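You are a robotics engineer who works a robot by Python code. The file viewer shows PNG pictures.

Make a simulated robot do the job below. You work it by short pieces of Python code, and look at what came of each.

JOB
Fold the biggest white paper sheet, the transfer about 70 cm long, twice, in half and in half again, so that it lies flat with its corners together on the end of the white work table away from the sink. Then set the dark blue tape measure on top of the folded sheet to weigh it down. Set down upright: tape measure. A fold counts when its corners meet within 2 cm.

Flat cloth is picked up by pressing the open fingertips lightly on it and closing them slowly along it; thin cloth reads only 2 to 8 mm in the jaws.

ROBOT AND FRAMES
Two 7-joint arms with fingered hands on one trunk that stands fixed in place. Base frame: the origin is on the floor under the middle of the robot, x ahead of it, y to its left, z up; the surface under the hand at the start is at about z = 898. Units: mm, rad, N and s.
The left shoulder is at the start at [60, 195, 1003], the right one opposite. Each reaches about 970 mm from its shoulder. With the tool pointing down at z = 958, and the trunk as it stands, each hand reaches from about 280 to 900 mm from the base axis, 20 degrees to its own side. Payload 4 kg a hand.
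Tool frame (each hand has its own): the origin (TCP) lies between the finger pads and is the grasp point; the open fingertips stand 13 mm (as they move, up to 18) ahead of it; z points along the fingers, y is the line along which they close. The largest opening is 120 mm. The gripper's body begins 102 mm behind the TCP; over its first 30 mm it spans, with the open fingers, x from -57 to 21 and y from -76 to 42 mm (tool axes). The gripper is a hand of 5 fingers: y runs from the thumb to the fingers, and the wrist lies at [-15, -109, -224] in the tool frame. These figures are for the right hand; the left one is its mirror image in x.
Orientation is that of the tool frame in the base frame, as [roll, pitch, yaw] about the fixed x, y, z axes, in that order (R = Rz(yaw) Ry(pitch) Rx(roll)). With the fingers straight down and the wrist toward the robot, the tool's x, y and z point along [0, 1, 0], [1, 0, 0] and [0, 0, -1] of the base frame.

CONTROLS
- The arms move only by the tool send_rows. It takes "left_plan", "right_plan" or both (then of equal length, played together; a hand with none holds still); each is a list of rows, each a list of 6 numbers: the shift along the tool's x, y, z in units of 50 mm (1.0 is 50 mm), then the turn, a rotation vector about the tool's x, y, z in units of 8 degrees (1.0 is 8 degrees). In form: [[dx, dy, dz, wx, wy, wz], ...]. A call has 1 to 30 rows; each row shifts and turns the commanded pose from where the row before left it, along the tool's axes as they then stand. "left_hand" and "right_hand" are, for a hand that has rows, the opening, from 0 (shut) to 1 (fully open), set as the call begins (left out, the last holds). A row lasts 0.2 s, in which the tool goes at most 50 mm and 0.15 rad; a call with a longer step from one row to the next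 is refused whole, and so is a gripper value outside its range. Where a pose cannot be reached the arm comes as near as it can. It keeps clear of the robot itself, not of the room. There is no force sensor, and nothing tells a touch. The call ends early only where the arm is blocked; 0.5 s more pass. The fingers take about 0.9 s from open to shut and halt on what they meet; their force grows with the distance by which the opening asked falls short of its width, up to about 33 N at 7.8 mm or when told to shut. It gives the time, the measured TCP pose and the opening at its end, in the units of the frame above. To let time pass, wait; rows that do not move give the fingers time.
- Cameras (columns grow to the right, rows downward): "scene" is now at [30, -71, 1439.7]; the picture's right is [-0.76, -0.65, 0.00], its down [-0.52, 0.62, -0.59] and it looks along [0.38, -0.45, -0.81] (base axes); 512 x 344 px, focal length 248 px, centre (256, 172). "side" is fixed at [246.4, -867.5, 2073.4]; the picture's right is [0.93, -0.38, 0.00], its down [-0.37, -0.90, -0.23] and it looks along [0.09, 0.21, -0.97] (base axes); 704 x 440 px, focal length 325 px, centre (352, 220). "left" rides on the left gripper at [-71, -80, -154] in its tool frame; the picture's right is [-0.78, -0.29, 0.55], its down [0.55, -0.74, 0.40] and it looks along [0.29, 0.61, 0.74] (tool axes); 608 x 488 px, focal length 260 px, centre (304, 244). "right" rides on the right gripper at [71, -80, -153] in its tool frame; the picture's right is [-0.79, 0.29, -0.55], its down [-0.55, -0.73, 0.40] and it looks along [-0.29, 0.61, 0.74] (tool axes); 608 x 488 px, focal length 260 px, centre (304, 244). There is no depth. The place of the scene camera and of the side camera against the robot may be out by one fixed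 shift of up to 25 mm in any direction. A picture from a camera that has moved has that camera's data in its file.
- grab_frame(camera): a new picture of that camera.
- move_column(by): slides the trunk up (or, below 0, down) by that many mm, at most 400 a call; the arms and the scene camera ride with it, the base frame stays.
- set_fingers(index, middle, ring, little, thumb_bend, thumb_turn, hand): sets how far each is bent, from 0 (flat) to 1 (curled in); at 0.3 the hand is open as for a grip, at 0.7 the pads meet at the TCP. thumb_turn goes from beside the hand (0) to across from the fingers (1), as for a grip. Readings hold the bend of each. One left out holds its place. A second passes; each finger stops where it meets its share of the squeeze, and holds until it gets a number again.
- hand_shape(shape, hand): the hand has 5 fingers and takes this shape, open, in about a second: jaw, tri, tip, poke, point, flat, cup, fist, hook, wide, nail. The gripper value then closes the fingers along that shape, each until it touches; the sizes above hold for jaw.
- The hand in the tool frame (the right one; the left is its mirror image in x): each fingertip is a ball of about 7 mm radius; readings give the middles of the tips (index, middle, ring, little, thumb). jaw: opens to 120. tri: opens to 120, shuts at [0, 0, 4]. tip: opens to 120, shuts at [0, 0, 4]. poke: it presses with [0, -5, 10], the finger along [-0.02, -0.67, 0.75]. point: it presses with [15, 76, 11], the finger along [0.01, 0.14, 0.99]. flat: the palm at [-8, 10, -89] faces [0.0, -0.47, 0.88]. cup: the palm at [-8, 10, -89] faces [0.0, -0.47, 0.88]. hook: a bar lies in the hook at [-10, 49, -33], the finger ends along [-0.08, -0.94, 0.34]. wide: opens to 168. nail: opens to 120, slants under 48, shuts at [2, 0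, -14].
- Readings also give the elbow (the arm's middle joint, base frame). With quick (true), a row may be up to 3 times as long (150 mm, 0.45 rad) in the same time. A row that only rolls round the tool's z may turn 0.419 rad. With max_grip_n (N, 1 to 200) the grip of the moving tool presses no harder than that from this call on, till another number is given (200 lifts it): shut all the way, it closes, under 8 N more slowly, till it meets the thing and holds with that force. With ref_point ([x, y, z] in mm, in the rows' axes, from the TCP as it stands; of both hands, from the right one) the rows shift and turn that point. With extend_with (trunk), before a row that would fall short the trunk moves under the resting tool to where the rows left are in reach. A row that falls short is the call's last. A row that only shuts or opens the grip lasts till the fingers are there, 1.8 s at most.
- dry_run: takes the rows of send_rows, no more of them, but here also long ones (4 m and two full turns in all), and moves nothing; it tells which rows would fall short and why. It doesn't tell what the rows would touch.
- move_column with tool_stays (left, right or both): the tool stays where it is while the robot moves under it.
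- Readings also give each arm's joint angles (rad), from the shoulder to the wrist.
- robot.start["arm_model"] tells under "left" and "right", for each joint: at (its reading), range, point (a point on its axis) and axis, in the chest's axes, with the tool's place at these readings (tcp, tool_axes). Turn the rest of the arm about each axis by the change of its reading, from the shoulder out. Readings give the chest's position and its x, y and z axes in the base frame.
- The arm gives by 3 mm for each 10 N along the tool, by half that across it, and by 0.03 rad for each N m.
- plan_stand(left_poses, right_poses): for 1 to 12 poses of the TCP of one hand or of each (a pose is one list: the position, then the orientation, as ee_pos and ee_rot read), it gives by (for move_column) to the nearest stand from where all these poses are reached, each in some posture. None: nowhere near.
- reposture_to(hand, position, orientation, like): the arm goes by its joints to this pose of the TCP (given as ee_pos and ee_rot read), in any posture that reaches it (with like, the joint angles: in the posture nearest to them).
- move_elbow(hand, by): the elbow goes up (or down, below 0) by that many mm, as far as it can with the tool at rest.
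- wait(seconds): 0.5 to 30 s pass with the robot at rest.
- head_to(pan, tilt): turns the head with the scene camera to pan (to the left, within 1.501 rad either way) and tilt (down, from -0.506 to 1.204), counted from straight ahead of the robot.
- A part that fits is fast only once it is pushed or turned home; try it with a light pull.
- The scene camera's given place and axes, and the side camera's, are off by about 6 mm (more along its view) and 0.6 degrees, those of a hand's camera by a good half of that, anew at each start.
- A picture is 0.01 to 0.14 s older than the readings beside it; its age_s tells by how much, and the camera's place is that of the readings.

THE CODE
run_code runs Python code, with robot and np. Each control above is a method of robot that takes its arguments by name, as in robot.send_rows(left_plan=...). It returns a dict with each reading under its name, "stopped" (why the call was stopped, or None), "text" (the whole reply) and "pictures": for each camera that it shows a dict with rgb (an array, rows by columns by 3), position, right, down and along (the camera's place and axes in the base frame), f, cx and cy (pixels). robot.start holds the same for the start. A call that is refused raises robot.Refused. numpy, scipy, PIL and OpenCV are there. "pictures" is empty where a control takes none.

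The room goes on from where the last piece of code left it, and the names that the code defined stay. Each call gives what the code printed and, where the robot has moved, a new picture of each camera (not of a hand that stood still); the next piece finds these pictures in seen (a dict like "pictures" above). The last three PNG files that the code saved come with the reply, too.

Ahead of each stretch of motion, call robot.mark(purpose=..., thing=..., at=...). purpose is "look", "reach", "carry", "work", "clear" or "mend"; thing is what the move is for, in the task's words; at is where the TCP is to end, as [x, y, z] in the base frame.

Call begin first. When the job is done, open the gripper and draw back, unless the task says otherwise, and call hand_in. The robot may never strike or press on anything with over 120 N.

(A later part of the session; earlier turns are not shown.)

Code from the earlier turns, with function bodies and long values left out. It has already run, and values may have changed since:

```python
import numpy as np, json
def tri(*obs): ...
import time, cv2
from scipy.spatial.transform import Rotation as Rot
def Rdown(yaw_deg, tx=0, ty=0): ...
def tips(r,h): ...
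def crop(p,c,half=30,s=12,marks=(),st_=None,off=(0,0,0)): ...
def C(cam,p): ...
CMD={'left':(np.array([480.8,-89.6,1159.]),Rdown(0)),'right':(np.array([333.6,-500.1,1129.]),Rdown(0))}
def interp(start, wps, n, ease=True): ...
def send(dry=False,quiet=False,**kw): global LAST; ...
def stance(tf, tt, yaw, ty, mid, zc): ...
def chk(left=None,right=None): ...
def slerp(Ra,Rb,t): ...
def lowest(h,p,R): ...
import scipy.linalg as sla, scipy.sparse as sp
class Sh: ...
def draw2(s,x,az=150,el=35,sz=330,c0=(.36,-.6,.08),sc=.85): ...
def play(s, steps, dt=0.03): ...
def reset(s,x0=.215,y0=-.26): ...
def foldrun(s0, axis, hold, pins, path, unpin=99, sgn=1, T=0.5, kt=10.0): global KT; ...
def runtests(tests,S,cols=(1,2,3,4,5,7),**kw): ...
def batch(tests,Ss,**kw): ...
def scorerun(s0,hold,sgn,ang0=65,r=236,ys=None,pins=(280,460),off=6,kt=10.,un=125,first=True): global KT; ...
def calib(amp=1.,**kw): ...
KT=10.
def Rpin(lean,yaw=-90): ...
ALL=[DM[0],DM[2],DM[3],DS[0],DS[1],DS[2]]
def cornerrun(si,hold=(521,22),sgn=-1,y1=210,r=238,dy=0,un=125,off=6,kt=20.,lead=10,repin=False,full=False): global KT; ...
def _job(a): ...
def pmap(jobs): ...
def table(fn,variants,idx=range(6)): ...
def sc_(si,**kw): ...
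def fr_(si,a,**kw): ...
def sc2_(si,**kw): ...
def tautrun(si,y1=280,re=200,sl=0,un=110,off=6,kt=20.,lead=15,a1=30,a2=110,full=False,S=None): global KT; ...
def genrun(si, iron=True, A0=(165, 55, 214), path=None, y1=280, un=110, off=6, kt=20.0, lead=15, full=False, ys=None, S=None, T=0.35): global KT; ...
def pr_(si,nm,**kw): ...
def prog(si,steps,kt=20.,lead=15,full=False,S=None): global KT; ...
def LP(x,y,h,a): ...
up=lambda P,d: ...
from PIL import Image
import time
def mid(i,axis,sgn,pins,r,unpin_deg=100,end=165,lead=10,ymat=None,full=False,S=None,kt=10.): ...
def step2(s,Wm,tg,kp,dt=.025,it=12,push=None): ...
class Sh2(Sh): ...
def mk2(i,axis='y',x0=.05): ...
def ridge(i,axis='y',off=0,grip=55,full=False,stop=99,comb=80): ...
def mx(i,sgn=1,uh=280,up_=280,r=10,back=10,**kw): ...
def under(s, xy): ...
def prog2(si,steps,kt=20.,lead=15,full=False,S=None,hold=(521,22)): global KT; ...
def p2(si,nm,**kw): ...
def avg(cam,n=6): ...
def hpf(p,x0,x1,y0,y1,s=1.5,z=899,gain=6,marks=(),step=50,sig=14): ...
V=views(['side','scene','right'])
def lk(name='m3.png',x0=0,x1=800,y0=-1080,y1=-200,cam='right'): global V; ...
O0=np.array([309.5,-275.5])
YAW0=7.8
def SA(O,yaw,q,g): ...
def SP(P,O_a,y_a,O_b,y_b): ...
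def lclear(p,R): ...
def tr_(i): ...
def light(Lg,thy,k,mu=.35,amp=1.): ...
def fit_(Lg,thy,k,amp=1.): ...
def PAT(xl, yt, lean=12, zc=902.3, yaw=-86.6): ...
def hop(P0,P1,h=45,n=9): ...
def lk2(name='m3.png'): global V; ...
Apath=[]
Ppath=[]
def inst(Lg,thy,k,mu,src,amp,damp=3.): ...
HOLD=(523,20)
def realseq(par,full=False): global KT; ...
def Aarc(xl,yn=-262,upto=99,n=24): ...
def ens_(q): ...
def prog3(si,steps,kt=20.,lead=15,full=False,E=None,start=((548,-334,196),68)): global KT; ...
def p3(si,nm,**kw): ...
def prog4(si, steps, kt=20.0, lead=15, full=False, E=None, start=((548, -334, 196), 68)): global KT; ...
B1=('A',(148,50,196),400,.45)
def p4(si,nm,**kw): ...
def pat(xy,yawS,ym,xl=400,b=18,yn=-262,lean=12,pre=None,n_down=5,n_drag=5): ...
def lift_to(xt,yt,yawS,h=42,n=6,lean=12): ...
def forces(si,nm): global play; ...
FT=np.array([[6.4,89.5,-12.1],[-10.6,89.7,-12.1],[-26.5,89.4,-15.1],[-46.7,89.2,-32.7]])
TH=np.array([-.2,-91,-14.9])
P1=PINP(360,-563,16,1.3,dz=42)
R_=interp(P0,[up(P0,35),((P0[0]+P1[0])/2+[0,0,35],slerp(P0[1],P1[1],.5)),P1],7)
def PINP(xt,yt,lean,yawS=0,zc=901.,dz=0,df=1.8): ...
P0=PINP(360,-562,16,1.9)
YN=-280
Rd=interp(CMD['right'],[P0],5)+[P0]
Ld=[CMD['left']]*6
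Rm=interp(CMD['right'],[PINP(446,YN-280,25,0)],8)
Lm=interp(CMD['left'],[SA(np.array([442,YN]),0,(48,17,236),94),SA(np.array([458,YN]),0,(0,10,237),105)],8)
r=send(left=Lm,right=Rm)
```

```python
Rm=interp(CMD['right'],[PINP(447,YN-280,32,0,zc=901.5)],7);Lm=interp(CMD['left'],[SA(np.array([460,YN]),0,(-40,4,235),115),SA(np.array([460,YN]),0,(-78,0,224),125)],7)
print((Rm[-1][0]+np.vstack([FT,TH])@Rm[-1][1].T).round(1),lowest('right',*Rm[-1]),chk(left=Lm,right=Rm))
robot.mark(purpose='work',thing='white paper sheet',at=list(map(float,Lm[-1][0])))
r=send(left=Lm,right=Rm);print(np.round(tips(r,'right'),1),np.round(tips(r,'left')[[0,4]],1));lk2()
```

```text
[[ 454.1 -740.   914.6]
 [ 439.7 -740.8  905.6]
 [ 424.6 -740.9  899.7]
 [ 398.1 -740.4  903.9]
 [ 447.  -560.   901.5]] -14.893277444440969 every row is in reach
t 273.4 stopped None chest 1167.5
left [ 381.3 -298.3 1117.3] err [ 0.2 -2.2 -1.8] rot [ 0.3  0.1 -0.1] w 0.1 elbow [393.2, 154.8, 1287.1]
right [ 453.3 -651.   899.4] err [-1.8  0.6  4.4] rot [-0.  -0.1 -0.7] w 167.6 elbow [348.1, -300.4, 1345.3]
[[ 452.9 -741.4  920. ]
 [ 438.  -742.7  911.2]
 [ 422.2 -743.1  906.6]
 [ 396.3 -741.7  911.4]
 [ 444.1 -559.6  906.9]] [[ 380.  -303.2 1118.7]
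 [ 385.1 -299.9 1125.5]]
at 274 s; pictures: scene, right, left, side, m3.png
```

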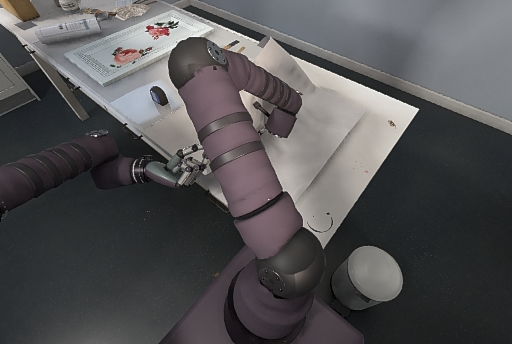

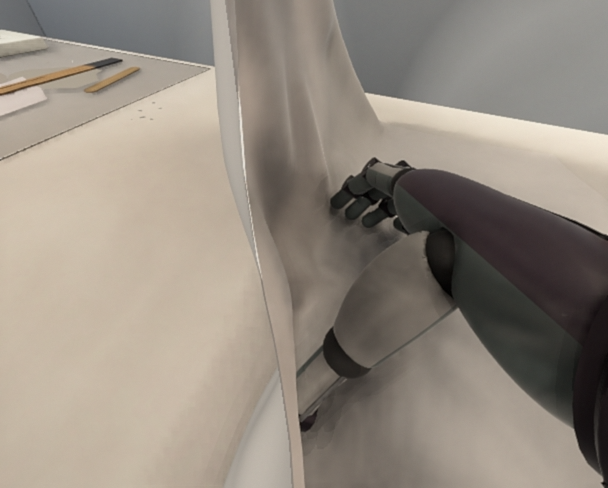

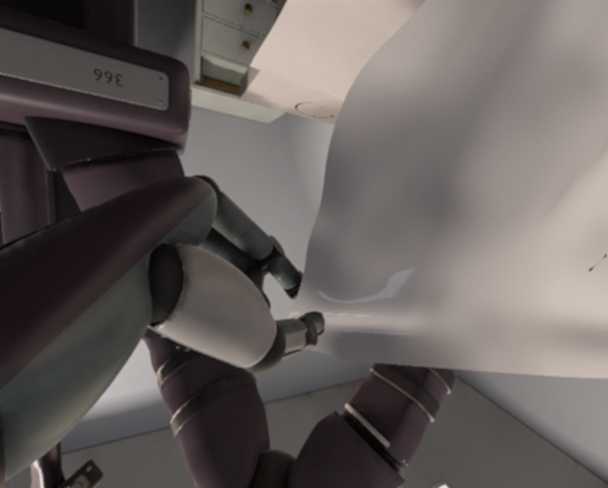

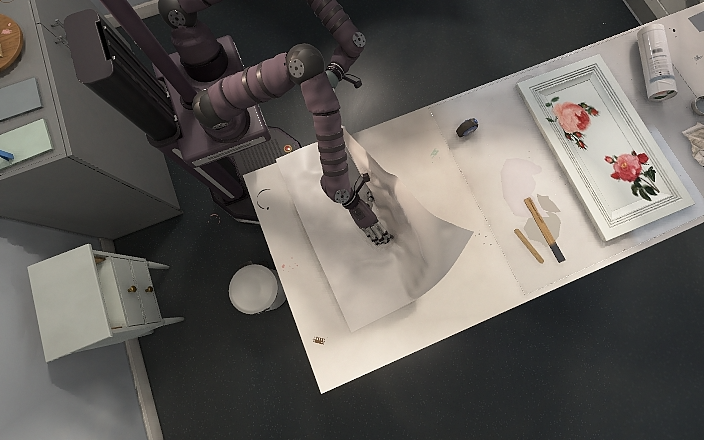

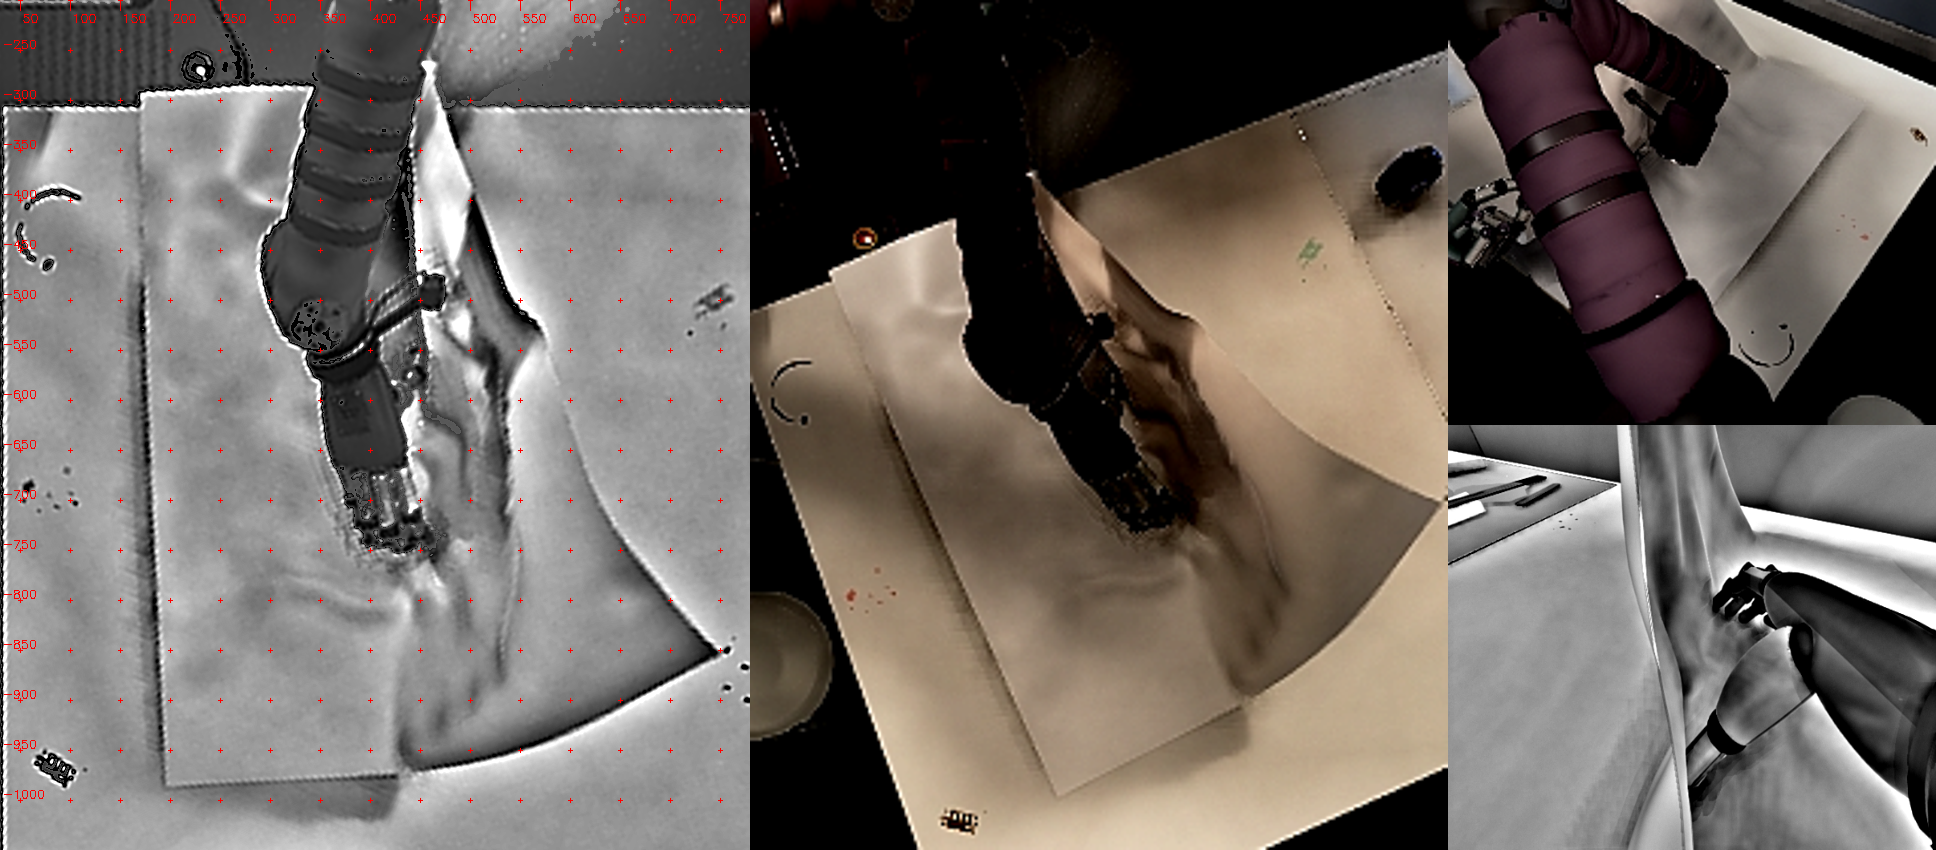

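```python
ps,pn,pr=C('side',V['side']),C('scene',V['scene']),C('right',V['right'])
print('D',tri((ps,475,232),(pn,270,36)));print('bend',tri((ps,414,299),(pn,316,88)),tri((ps,414,299),(pr,382,124)));print('C',tri((ps,352,332),(pn,365,112)))
Image.fromarray(np.hstack([crop(pn,(300,75),70,6,st_=(60,220)),crop(ps,(420,265),70,6,st_=(90,240))])).save('m6.png')
REAL=[('pat',170,350),B1,('pat',260,440),B1,('pat',380,560),('A',(165,40,196),385,.4),('pat',280,460,16,33),('A',(95,27,226),425,.5),('A',(0,10,237),458,.45),('A',(-78,0,224),460),('A',(-78,0,224),460)]
def st_(i):
    o=prog4(i,REAL,full=True)[0];return o[-1]
res=pmap([('st_',(i,),{}) for i in range(8)])
for x in res: print((x.reshape(9,11,3)[[0,3,4,5,6,8],10]*1e3+[0,-18,0]).round().astype(int).tolist())
Image.fromarray(np.hstack([draw2(ALL[0],x,az=200,el=35,sz=235,c0=(.42,-.6,.08),sc=.8) for x in res])).save('s7.png')
```

```text
D (array([ 633.8, -849. , 1120.4]), [array([-3.7,  4. ]), array([-3.6, -2. ])])
bend (array([ 437.1, -966.9,  903. ]), [array([-0.4,  0.3]), array([-0.4, -0.1])]) (array([ 436.1, -965.9,  906.8]), [array([-0.5,  0.2]), array([-1.2, -0.5])])
C (array([ 199. , -986.1,  882.2]), [array([ 0.3, -0.3]), array([0.4, 0.1])])
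[[190, -983, 0], [360, -936, 75], [426, -914, 66], [473, -897, 18], [427, -907, 69], [315, -890, 149]]
[[182, -979, 0], [392, -979, 0], [462, -979, 4], [463, -978, 74], [435, -977, 138], [369, -975, 262]]
[[205, -989, 0], [414, -970, 0], [483, -963, 9], [534, -958, 57], [502, -964, 119], [416, -973, 229]]
[[182, -981, 0], [392, -980, 0], [462, -980, 11], [472, -976, 80], [454, -975, 148], [404, -974, 278]]
[[183, -980, 15], [392, -975, 34], [453, -951, 58], [511, -919, 81], [563, -873, 91], [643, -758, 91]]
[[182, -981, 0], [392, -980, 0], [462, -979, 6], [494, -964, 66], [538, -936, 113], [631, -860, 184]]
[[185, -977, 39], [393, -977, 13], [456, -951, 30], [518, -921, 39], [580, -896, 61], [653, -889, 180]]
[[182, -980, 0], [392, -980, 0], [462, -980, 8], [403, -974, 46], [338, -962, 71], [206, -933, 104]]
at 274 s; pictures: m6.png, s7.png
```

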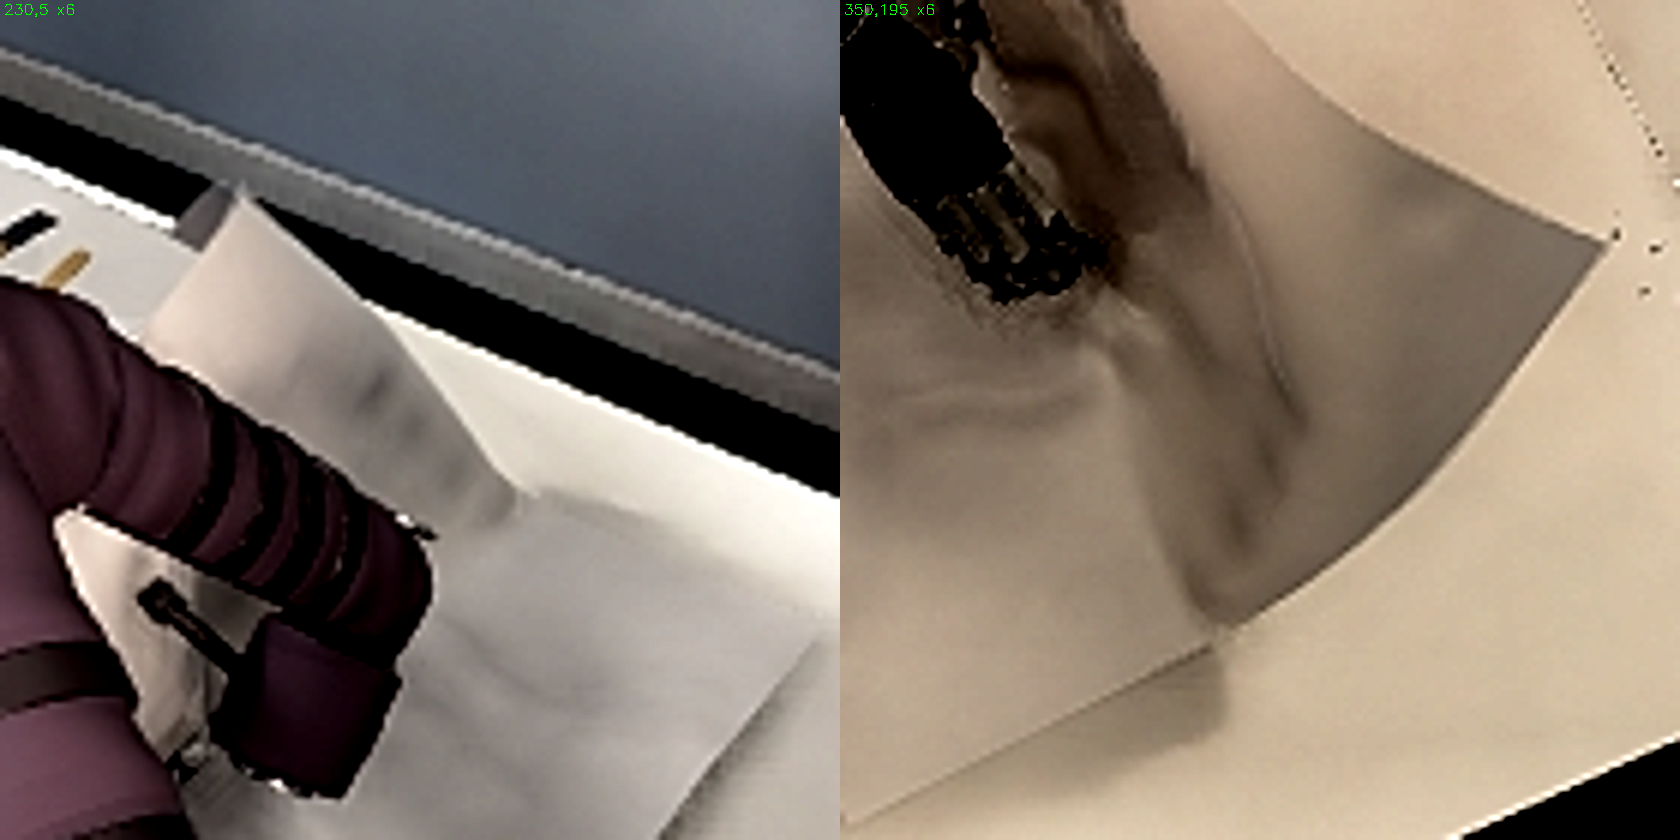

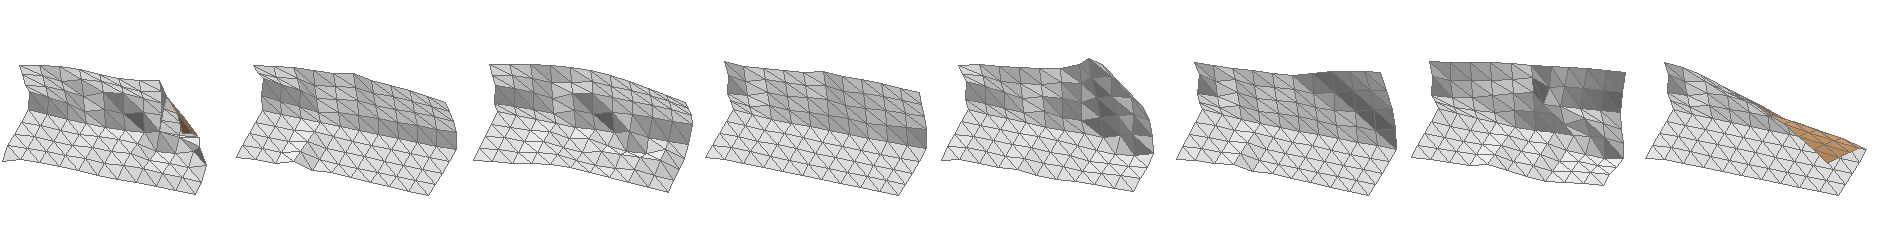

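```python
P0=CMD['right'];P1=PINP(395,-790,25,2,dz=50)
R_=interp(P0,[(P0[0]+[-18,0,32],P0[1]),((P0[0]+P1[0])/2+[-20,0,35],slerp(P0[1],P1[1],.5)),P1],7);print(chk(right=R_))
robot.mark(purpose='work',thing='white paper sheet',at=list(map(float,PINP(440,-780,25)[0])))
r=send(right=R_);print(np.round(tips(r,'right'),1));lk2()
```

```text
every row is in reach
Traceback (most recent call last):
  File "code181", line 4, in <module>
    r=send(right=R_);print(np.round(tips(r,'right'),1));lk2()
  File "code8", line 31, in send
    r=robot.send_rows(**a);LAST=r
Refused: row 3 steps farther than a row can; nothing moved
at 274 s; pictures: scene, side
```

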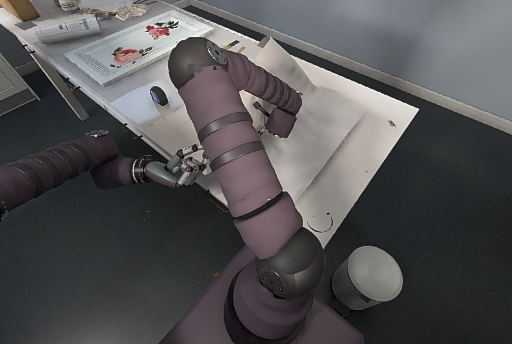

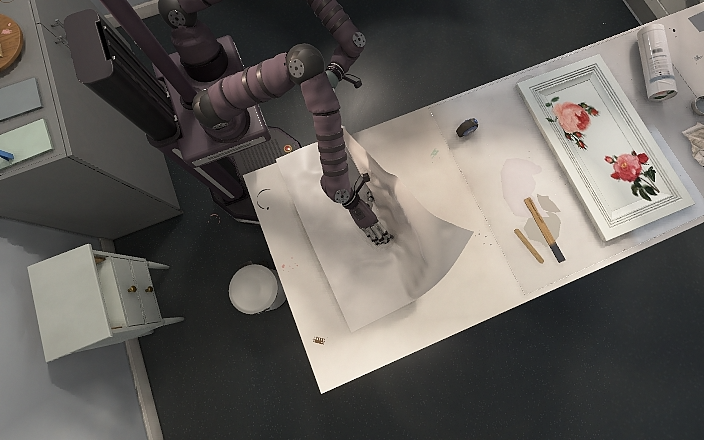

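```python
def stepF(s,Wm,tg,kp,dt=.025,it=12,push=None):
    x0=s.x;xt=x0+dt*s.v/(1+s.damp*dt);xt=xt-[0,0,9.81*dt*dt/(1+s.damp*dt)];M=(s.m*(1+s.damp*dt)/dt**2)[:,None];n=s.n;kc=100.;ev=2e-5;N3=3*n
    on=(x0[:,0]>s.tab[0]-.012)&(x0[:,1]<s.tab[1]+.012)&(x0[:,2]>-.01);Fn=s.mu*s.N;x=x0.copy()
    if not hasattr(s,'bw'):
        ei=(s.E[:,:,None]*3+np.arange(3)).reshape(-1,6);hi=(s.Hi[:,:,None]*3+np.arange(3)).reshape(-1,12);s.bw=int((hi.max(1)-hi.min(1)).max());s.ei,s.hi=ei,hi
        def bi(ix):
            r_,c_=np.broadcast_arrays(ix[:,:,None],ix[:,None,:]);m=(r_>=c_).ravel();return m,((r_-c_)*N3+c_).ravel()[m]
        s.em,s.ef=bi(ei);s.hm,s.hf=bi(hi)
    ei,hi=s.ei,s.hi;NB=(s.bw+1)*N3;Hp=np.zeros((s.bw+1,N3))
    for w,k3 in zip(Wm,kp):
        nz=np.nonzero(w)[0]
        for a in nz:
            for b in nz:
                if a>=b:
                    for c in range(3): Hp[3*(a-b),3*b+c]+=k3[c]*w[a]*w[b]
    def En(x):
        l=np.linalg.norm(x[s.E[:,0]]-x[s.E[:,1]],axis=1);th=s.hinge(x,False);u=np.sqrt(((x-x0)[:,:2]**2).sum(1)+ev**2)
        return .5*(M*(x-xt)**2).sum()+.5*s.k*((l-s.L0)**2).sum()+.5*(s.kb*(th-s.th0)**2).sum()+.5*kc*(on*np.minimum(x[:,2],0)**2).sum()+(Fn*u).sum()+.5*(kp*(Wm@x-tg)**2).sum()+.5*(np.maximum(np.abs(th)-3.1,0)**2).sum()
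    e0=En(x)
    for q in range(it):
        d=x[s.E[:,0]]-x[s.E[:,1]];l=np.linalg.norm(d,axis=1);u=d/l[:,None];f=s.k*(l-s.L0);th,G=s.hinge(x);ov=np.maximum(np.abs(th)-3.1,0)*np.sign(th)
        g=M*(x-xt)+Wm.T@(kp*(Wm@x-tg));w=(x-x0)[:,:2];un=np.sqrt((w**2).sum(1)+ev**2);g[:,:2]+=(Fn/un)[:,None]*w;pen=on*(x[:,2]<1e-7);g[:,2]+=kc*pen*np.minimum(x[:,2],0);G=G.reshape(-1,12)
        g=g.ravel()+np.bincount(ei.ravel(),(np.hstack([u,-u])*f[:,None]).ravel(),N3)+np.bincount(hi.ravel(),(G*(s.kb*(th-s.th0)+ov)[:,None]).ravel(),N3)
        uu=u[:,:,None]*u[:,None,:];K=s.k*uu+(np.maximum(f,0)/l)[:,None,None]*(np.eye(3)-uu);Ke=np.block([[K,-K],[-K,K]])
        Hs=(np.bincount(s.ef,Ke.ravel()[s.em],NB)+np.bincount(s.hf,(((s.kb+(ov!=0))[:,None]*G)[:,:,None]*G[:,None,:]).ravel()[s.hm],NB)).reshape(-1,N3)+Hp
        dg=np.repeat(M,3,1);dg[:,:2]+=(Fn/un)[:,None];dg[:,2]+=kc*pen*(g[2::3]>-3e-5)+kc*on*(x[:,2]<0)*(g[2::3]<=-3e-5);Hs[0]+=dg.ravel()
        dx=-sla.solveh_banded(Hs,g,lower=True,check_finite=False).reshape(-1,3);a=1.
        while a>1e-3:
            xn=x+a*dx;xn[:,2]=np.where(on,np.maximum(xn[:,2],np.minimum(x[:,2],0)-2e-5-2e-3*pen),xn[:,2]);e1=En(xn)
            if e1<e0: break
            a*=.5
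        if e1>=e0: break
        x,e0=xn,e1
        if a==1 and np.abs(dx).max()<5e-5: break
    s.v=(x-x0)/dt;s.x=x;s.th=s.hinge(x,False);s.N=.5*s.N+.5*kc*on*np.maximum(-x[:,2],0);s.th0=np.clip(s.th0,s.th-s.thy,s.th+s.thy);s.F=kp*(tg-Wm@x)
class ShF(Sh):
    step=stepF
def instF(Lg,thy,k,mu,diag,dent=.5):
    s=ShF(x0=-.28,y0=0,nx=17,ny=21,diag=diag,Lg=Lg,thy=thy,mu=mu,k=k)
    for i in range(12,16): s.th0[s.hidx[(s.I(i,10),s.I(i+1,10))]]=dent*(i-11)/4
    s.tab=(-9,9);play(s,[(.2,{})]);s.x=Rot.from_euler('z',YAW0,degrees=True).apply(s.x)+np.r_[O0/1e3,0];s.tab=(.033,-.308);return s
def wpat(s,cur,g,pts,to,T=.4):
    H={};H2={}
    for q,(xy,t) in enumerate(zip(pts,to)):
        m,z=under(s,np.array(xy,float));H['q%d'%q]=(m,np.r_[xy,0]);H2['q%d'%q]=(m,np.r_[t,0])
    play(s,[(.21,{**H,'h':cur+(g,)})]);return H2
def cor(s): X=s.x.reshape(s.nx,s.ny,3)*1e3;return X[0,0],X[0,-1],X[-1,-1]
def replayF(par):
    global KT;KT=20.;s=instF(*par);st=[];outs=[];ax=(0,-1,0)
    st.append((.2,{'a':((260,280),np.r_[O0+[-20*.991+280*.136,-20*.136-280*.991],0]),'b':((250,462),np.r_[O0+[-30*.991+462*.136,-30*.136-462*.991],0]),'h':(HOLD,(551,-266,18),15,ax,15)}))
    for (p,g),(pa,pb) in list(zip(Apath,Ppath))[1::2]: st.append((.21,{'a':((260,280),pa),'b':((250,462),pb),'h':(HOLD,p,g,ax)}))
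    outs.append(play(s,st)[-1]);cur=(HOLD,np.array([547,-334,196.]),68,ax);g=68
    for pts,to in((((360,-457),(367,-638)),((382,-432),(381,-614))),(((352,-543),(355,-724)),((381,-523),(381,-705))),(((357,-659),(361,-840)),((368,-650),(372,-832)))):
        outs.append(play(s,[(.45,{'h':cur+(g,)})])[-1]);H=wpat(s,cur,g,pts,to);outs.append(play(s,[(.36,{**H,'h':cur+(g,)})])[-1])
    outs.append(play(s,[(.45,{'h':cur+(g,)})])[-1]);H=wpat(s,cur,g,((360,-562),(349,-743)),((0,0),(0,0)));st=[]
    for (ta,tb,p,gg) in(((409,-560),(393,-743),(520,-328,226),83),((444,-560),(427,-742),(458,-311,237),105),((444,-560),(427,-742),(382,-301,223),125)):
        st.append((.5,{'q0':(H['q0'][0],np.r_[ta,0]),'q1':(H['q1'][0],np.r_[tb,0]),'h':(HOLD,p,gg,ax,68)}))
    st.append((.3,st[-1][1]));o=play(s,st);outs+=[o[0],o[1],o[3]]
    return outs,s.__dict__|{'I':None},H
t0=time.time();PF=[(.10,.5,8000.,.3,1),(.10,.5,8000.,.3,0)]
RF=pmap([('replayF',(p,),{}) for p in PF]);print(time.time()-t0)
def showF(RF,name='s8.png'):
    sF=[instF(*p) for p in PF[:len(RF)]]
    for outs,_,H in RF: print([[(x.reshape(17,21,3)[ij]*1e3).round().astype(int).tolist() for ij in((0,-1),(-1,-1))] for x in (outs[0],outs[1],outs[2],outs[-3],outs[-2],outs[-1])],[h[0].round() for h in H.values()])
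    Image.fromarray(np.vstack([np.hstack([draw2(s,outs[q],az=200,el=50,sz=300,c0=(.42,-.6,.08),sc=.85) for q in (0,1,2,-3,-2,-1)]) for s,(outs,_,_) in zip(sF,RF)])).save(name)
showF(RF)
```

```text
14.120945930480957
[[[120, -962, 0], [680, -962, 10]], [[121, -963, 0], [680, -961, 9]], [[121, -927, 0], [680, -950, 8]], [[195, -890, 0], [735, -938, 67]], [[228, -889, 0], [676, -948, 169]], [[228, -889, 0], [550, -959, 195]]] [array([187., 355.]), array([186., 536.])]
[[[120, -962, 0], [680, -962, 5]], [[121, -962, 0], [681, -961, 4]], [[121, -927, 0], [680, -950, 3]], [[195, -890, 0], [740, -937, 53]], [[228, -888, 0], [679, -949, 161]], [[228, -888, 0], [543, -961, 181]]] [array([187., 355.]), array([186., 537.])]
at 274 s; pictures: s8.png
```

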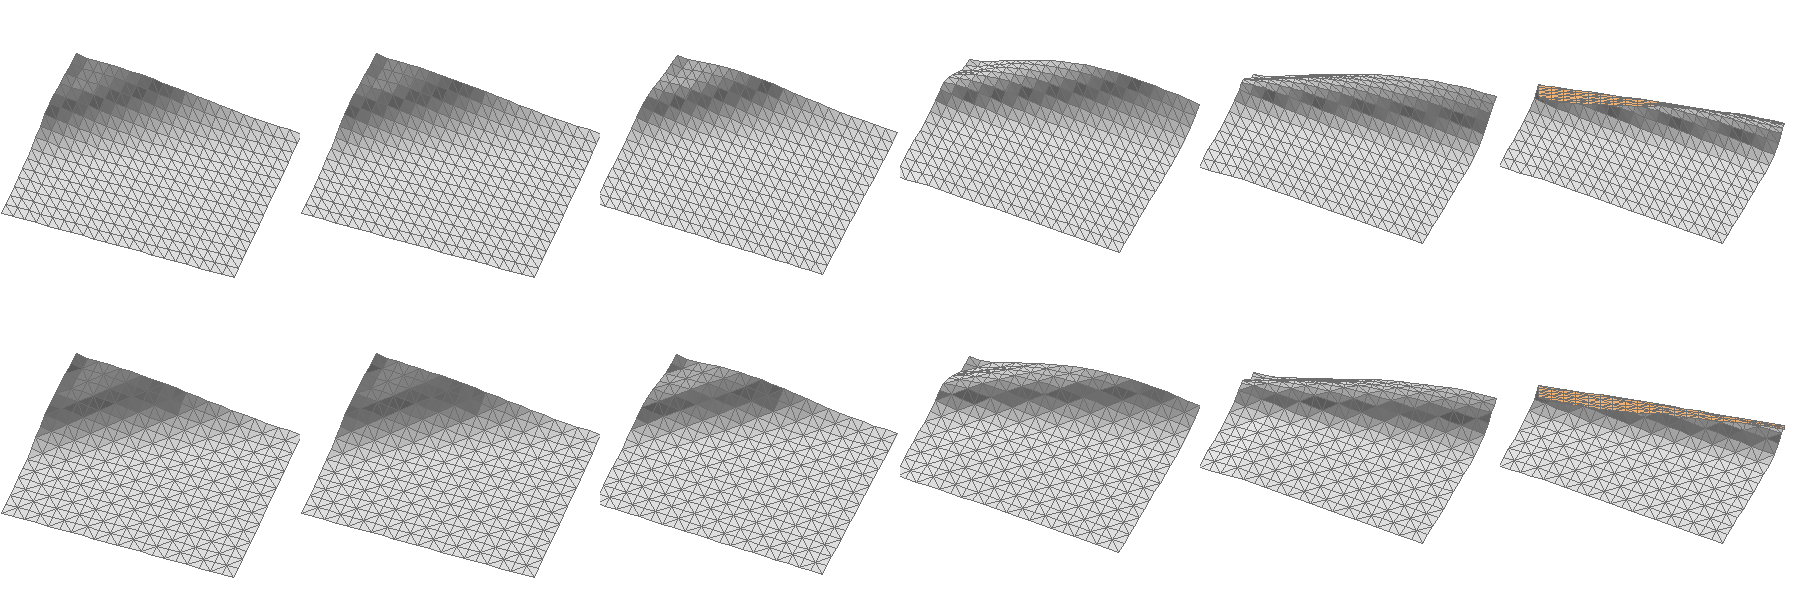

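```python
S_=avg('side',8);N_=avg('scene',8);R1=avg('right',8);ps,pn,pr=C('side',S_),C('scene',N_),C('right',R1)
def enh(p,box,s,sig=6,gain=8):
    g=p['rgb'].mean(2);u0,v0,u1,v1=box;g=cv2.resize(g[v0:v1,u0:u1],None,fx=s,fy=s,interpolation=cv2.INTER_CUBIC);o=np.clip(130+gain*(g-cv2.GaussianBlur(g,(0,0),sig*s)),0,255).astype(np.uint8)
    o=np.ascontiguousarray(np.repeat(o[:,:,None],3,2))
    for u in range(u0,u1,20): cv2.putText(o,str(u),(int((u-u0)*s),10),0,.35,(255,0,0),1);cv2.line(o,(int((u-u0)*s),12),(int((u-u0)*s),20),(255,0,0))
    for v in range(v0,v1,20): cv2.putText(o,str(v),(0,int((v-v0)*s)+4),0,.35,(255,0,0),1)
    return o
a=enh(pr,(200,0,608,260),3,8,9);b=enh(pn,(250,20,380,130),5.2,4,8);c=enh(ps,(340,215,490,345),4.4,4,8)
W=a.shape[1]+10;im=np.full((a.shape[0]+580,1400,3),255,np.uint8);im[:a.shape[0],:a.shape[1]]=a;im[785:785+b.shape[0],:b.shape[1]]=b;im[785:785+c.shape[0],700:700+c.shape[1]]=c
Image.fromarray(im).save('m7.png')
```

```text
at 274 s; pictures: m7.png
```

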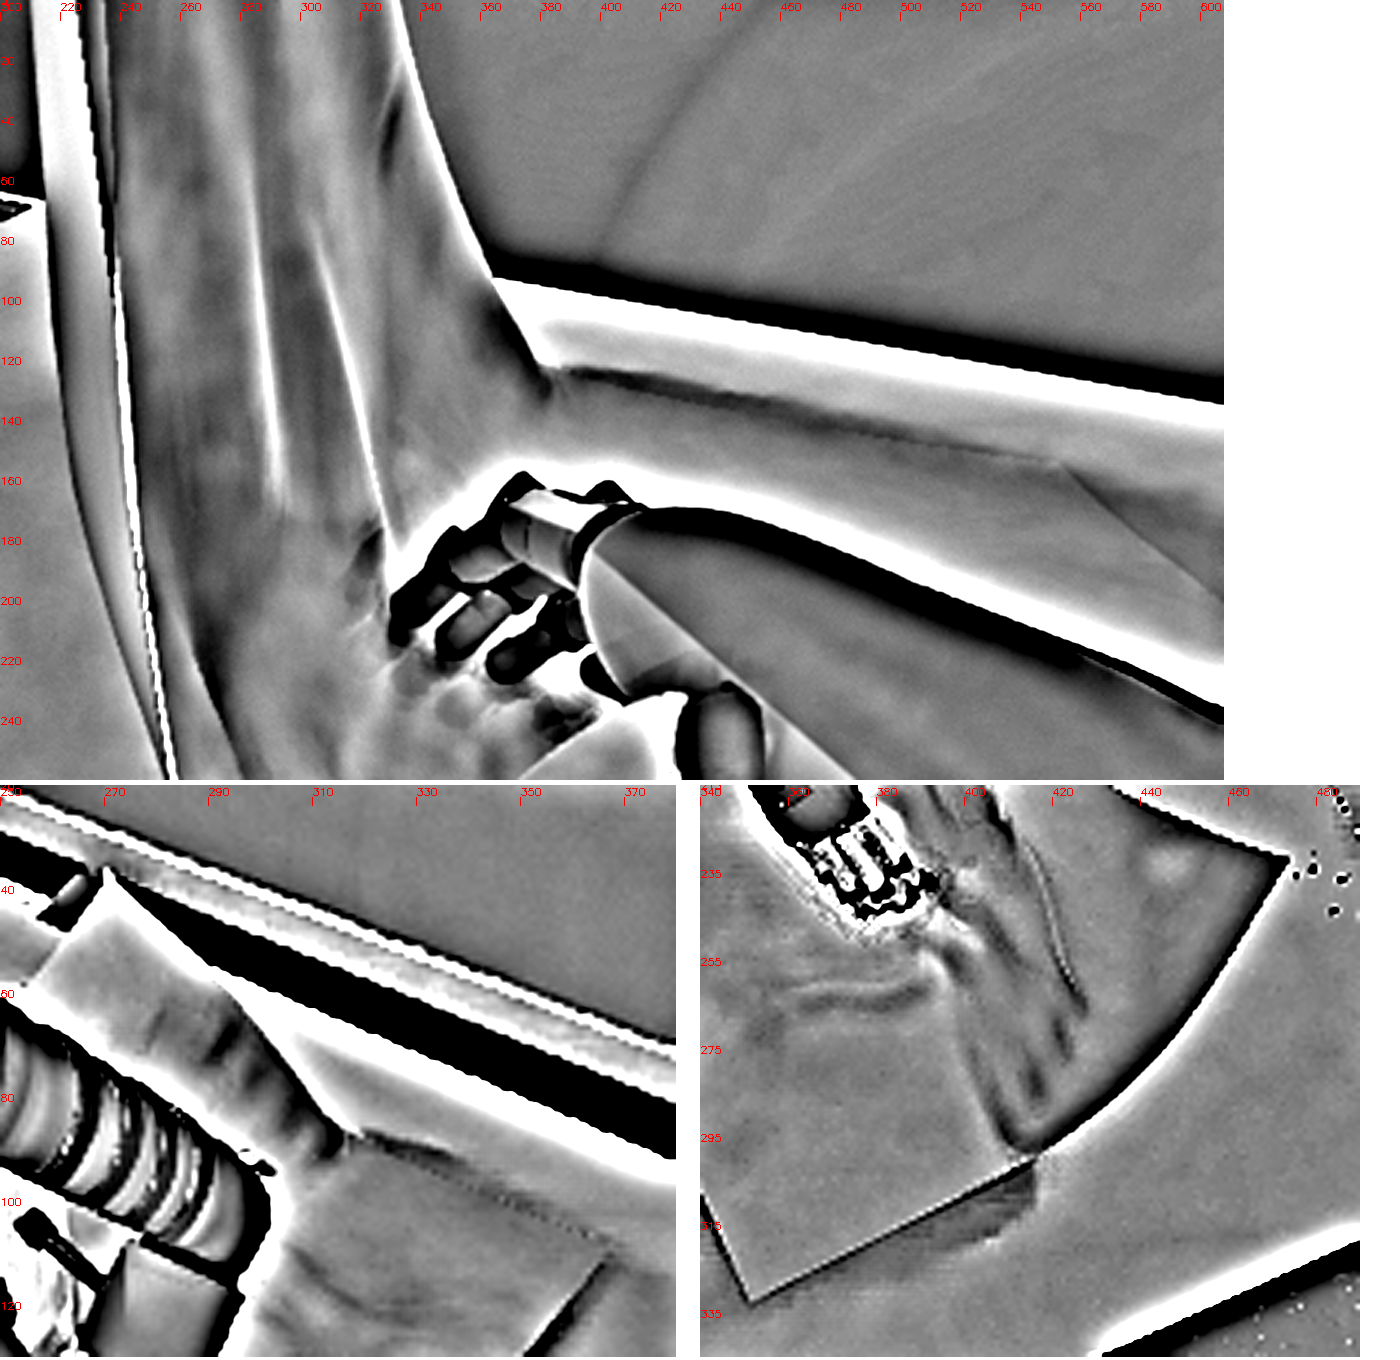

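```python
P0=CMD['right'];P1=PINP(400,-780,10,2,dz=50)
R_=interp(P0,[(P0[0]+[-18,0,32],P0[1]),((P0[0]+P1[0])/2+[-22,0,35],slerp(P0[1],P1[1],.4)),P1],9);print(chk(right=R_))
robot.mark(purpose='work',thing='white paper sheet',at=list(map(float,PINP(440,-780,10)[0])))
r=send(right=R_);print(np.round(tips(r,'right'),1));lk2()
```

```text
every row is in reach
t 276.7 stopped None chest 1166.8
right [ 405.3 -870.7  939.7] err [-0.7  0.4  1.9] rot [-0.1 -0.  -0.2] w 167.5 elbow [325.0, -412.7, 1247.6]
[[ 412.9 -961.8  954.7]
 [ 396.4 -961.7  950.8]
 [ 379.4 -963.7  953.7]
 [ 357.2 -963.   967.9]
 [ 399.3 -779.9  954.3]]
at 278 s; pictures: scene, right, side, m3.png
```

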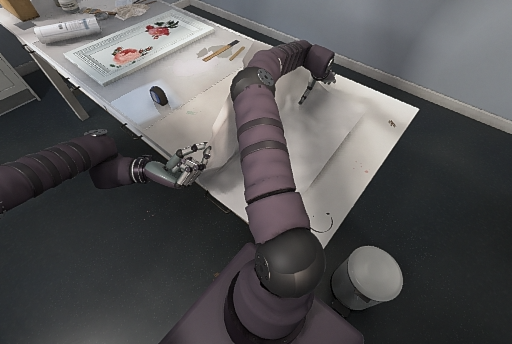

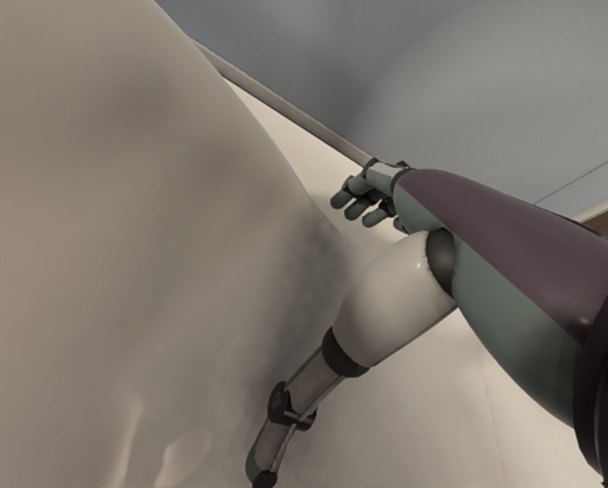

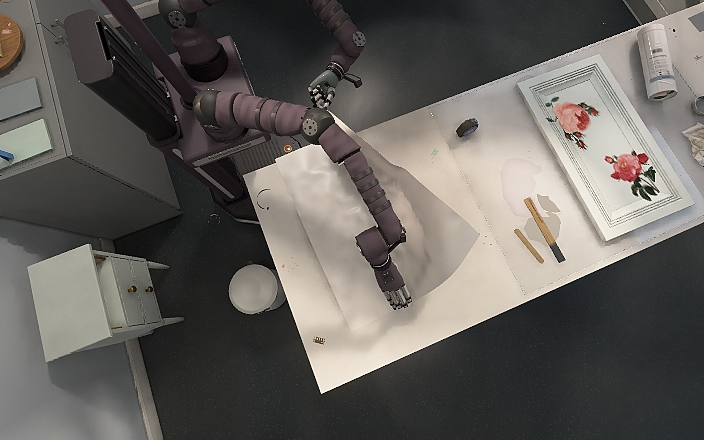

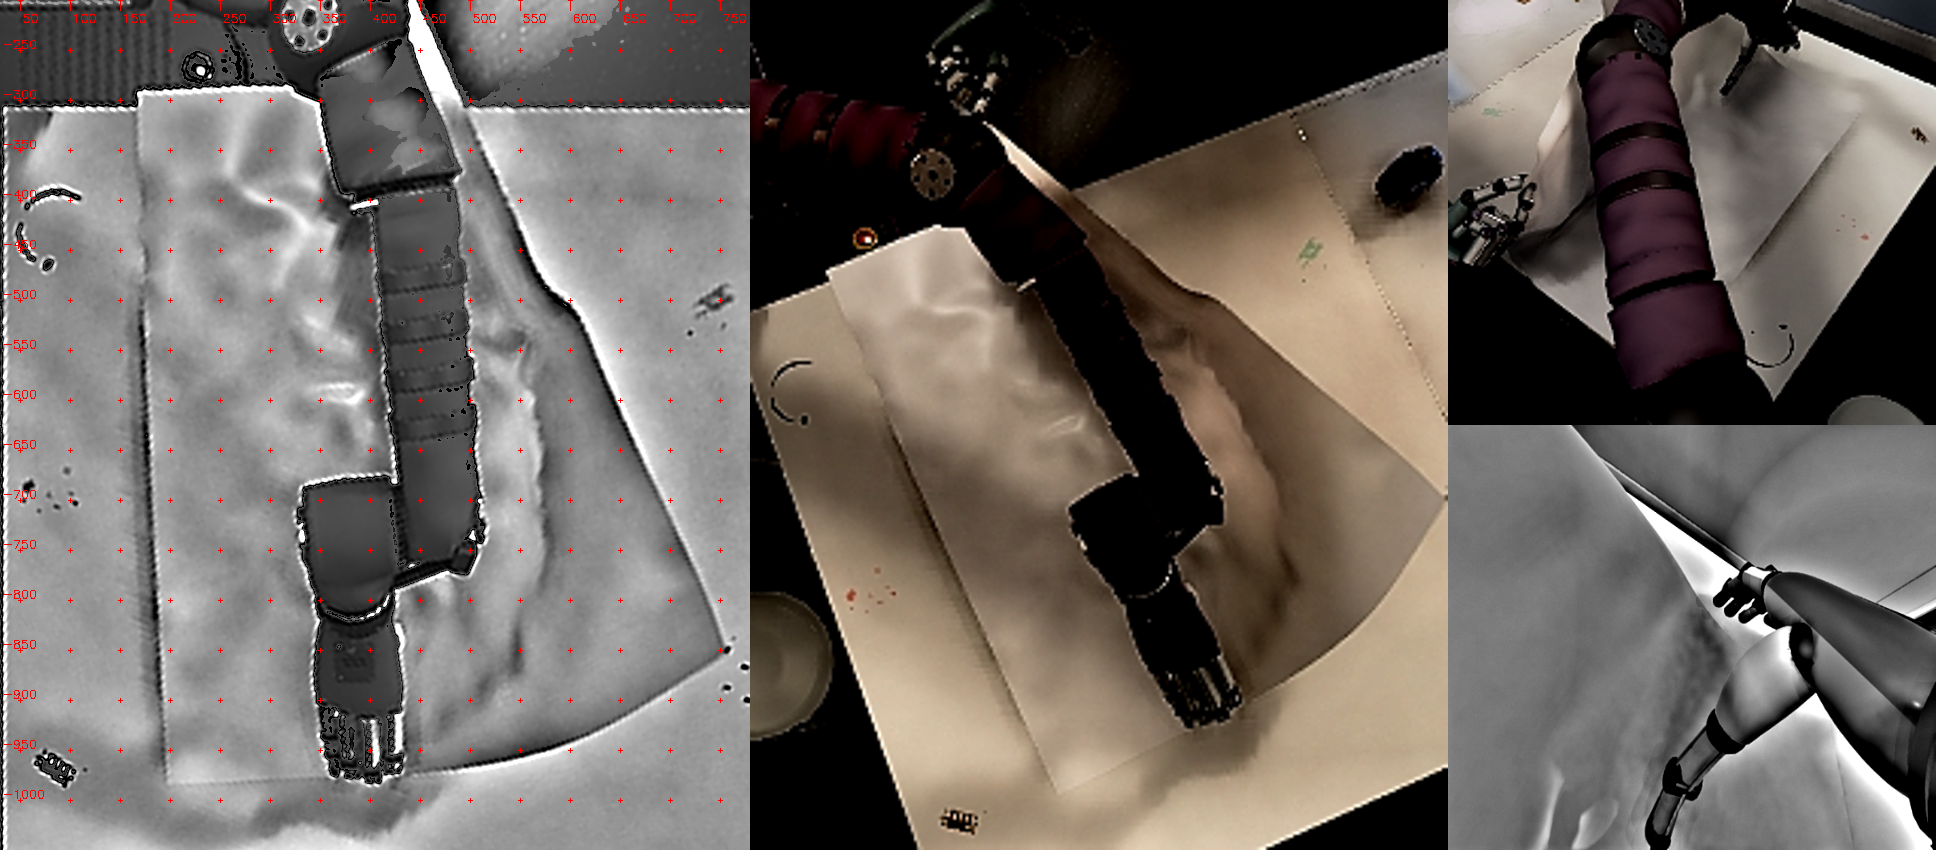

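```python
P1=PINP(455,-762,8,2.3,zc=901.5,df=1.)
R_=interp(CMD['right'],[up(P1,48),up(P1,25),P1],9)+[P1];print((P1[0]+np.vstack([FT,TH])@P1[1].T).round(1),chk(right=R_))
r=send(right=R_);print(np.round(tips(r,'right'),1));lk2()
```

```text
[[ 469.2 -942.1  902.9]
 [ 452.4 -943.   900.5]
 [ 436.2 -943.3  901.3]
 [ 413.7 -943.8  915.9]
 [ 455.  -762.   901.5]] every row is in reach
t 279.9 stopped None chest 1169.9
right [ 460.7 -852.4  893. ] err [-0.2  0.7  4.6] rot [-0.5  0.1 -0. ] w 167.7 elbow [349.1, -397.4, 1199.5]
[[ 468.8 -943.4  908.7]
 [ 452.2 -943.3  905.3]
 [ 435.3 -945.2  908.8]
 [ 413.5 -944.3  923.7]
 [ 455.2 -761.4  906.9]]
at 281 s; pictures: scene, right, side, m3.png
```

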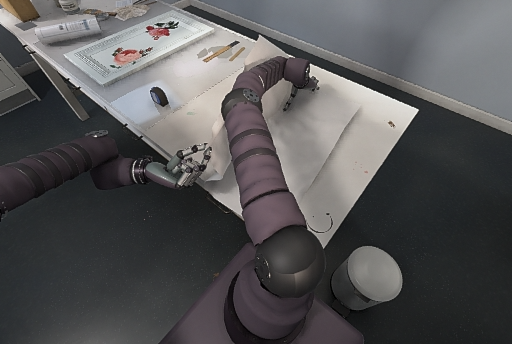

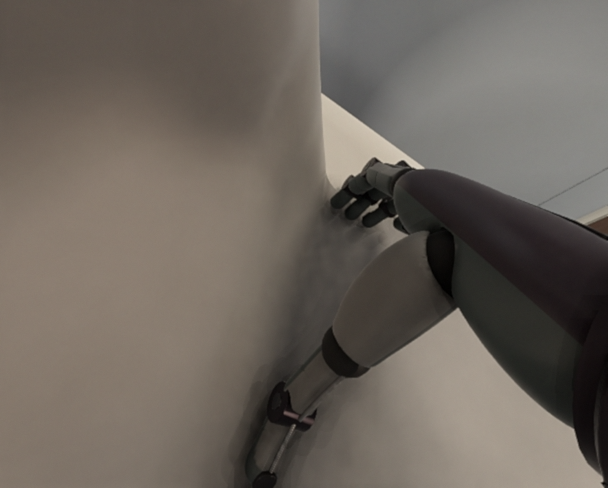

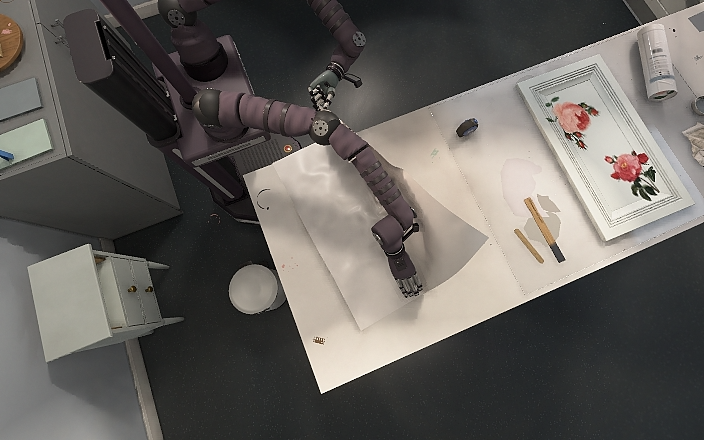

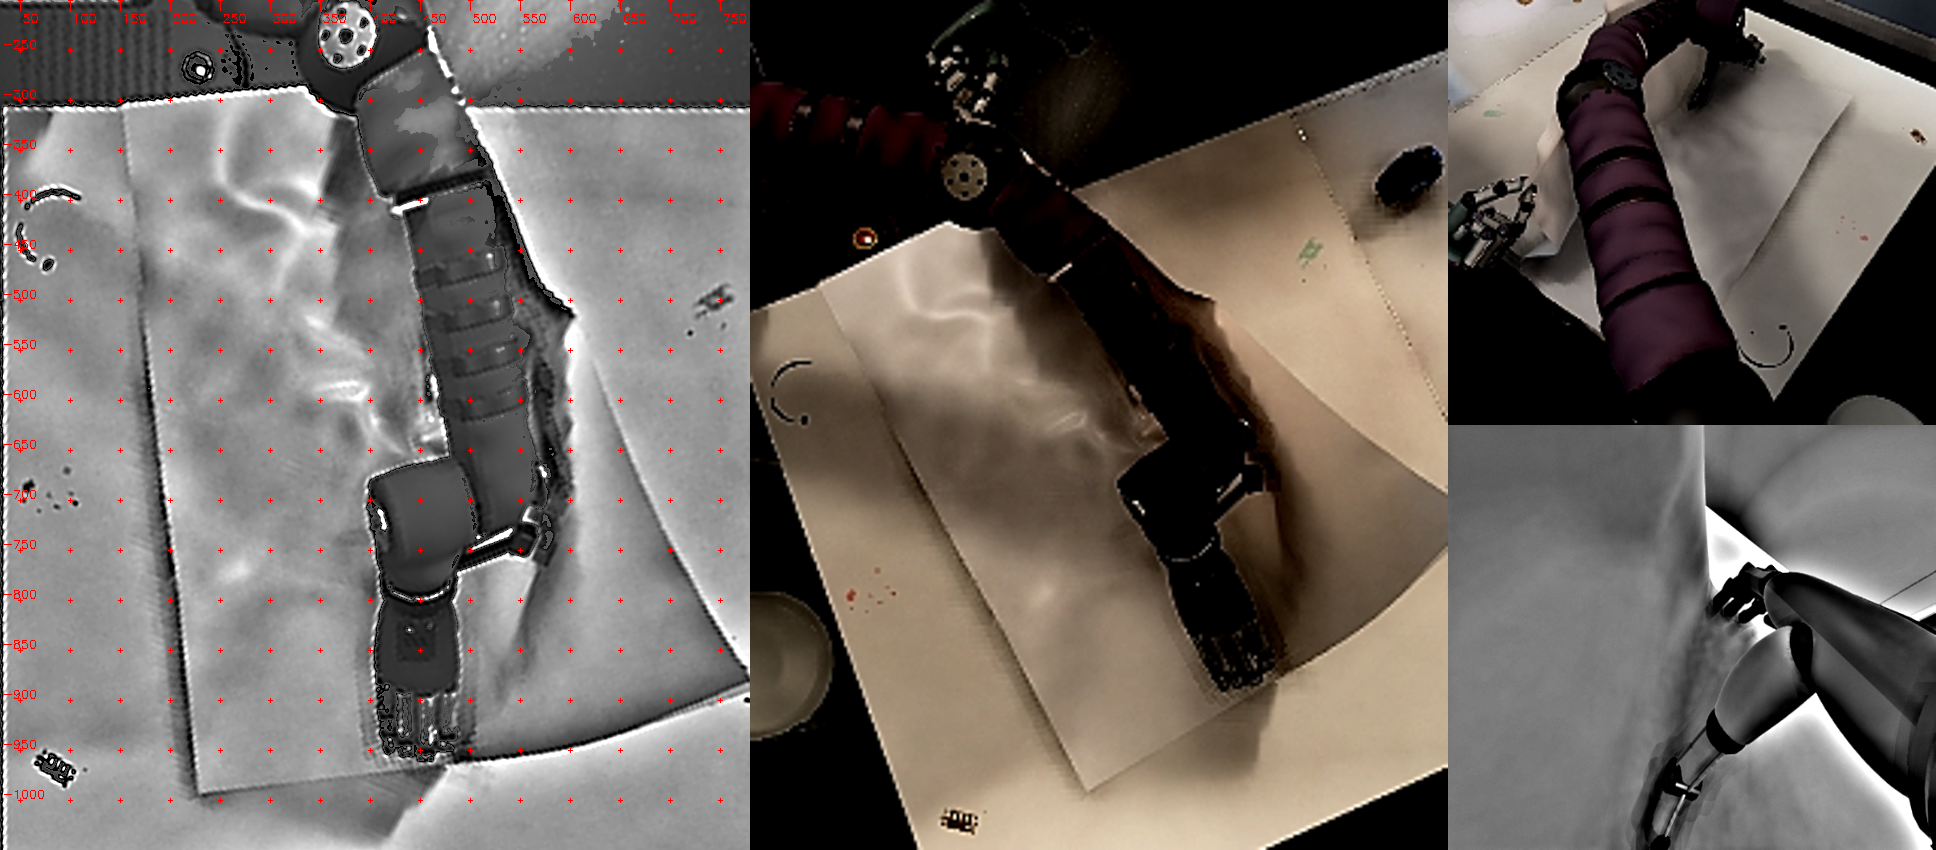

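```python
P0=CMD['right'];Rw=Rdown(-90,0,12)
R_=interp(P0,[(P0[0]+[-14,0,30],P0[1]),(np.array([370,-845,1000.]),Rw),(np.array([270,-810,1120.]),Rw),(np.array([230,-780,1235.]),Rw)],14);print(chk(right=R_))
robot.mark(purpose='clear',thing='white paper sheet',at=[230.,-780.,1235.])
r=send(right=R_);lk2()
```

```text
every row is in reach
t 285.1 stopped None chest 1167.1
right [ 229.7 -776.8 1239.8] err [-0.3  3.2  4.8] rot [-0.2 -0.2 -0.1] w 167.7 elbow [242.1, -318.7, 1441.8]
at 285 s; pictures: scene, right, side, m3.png
```

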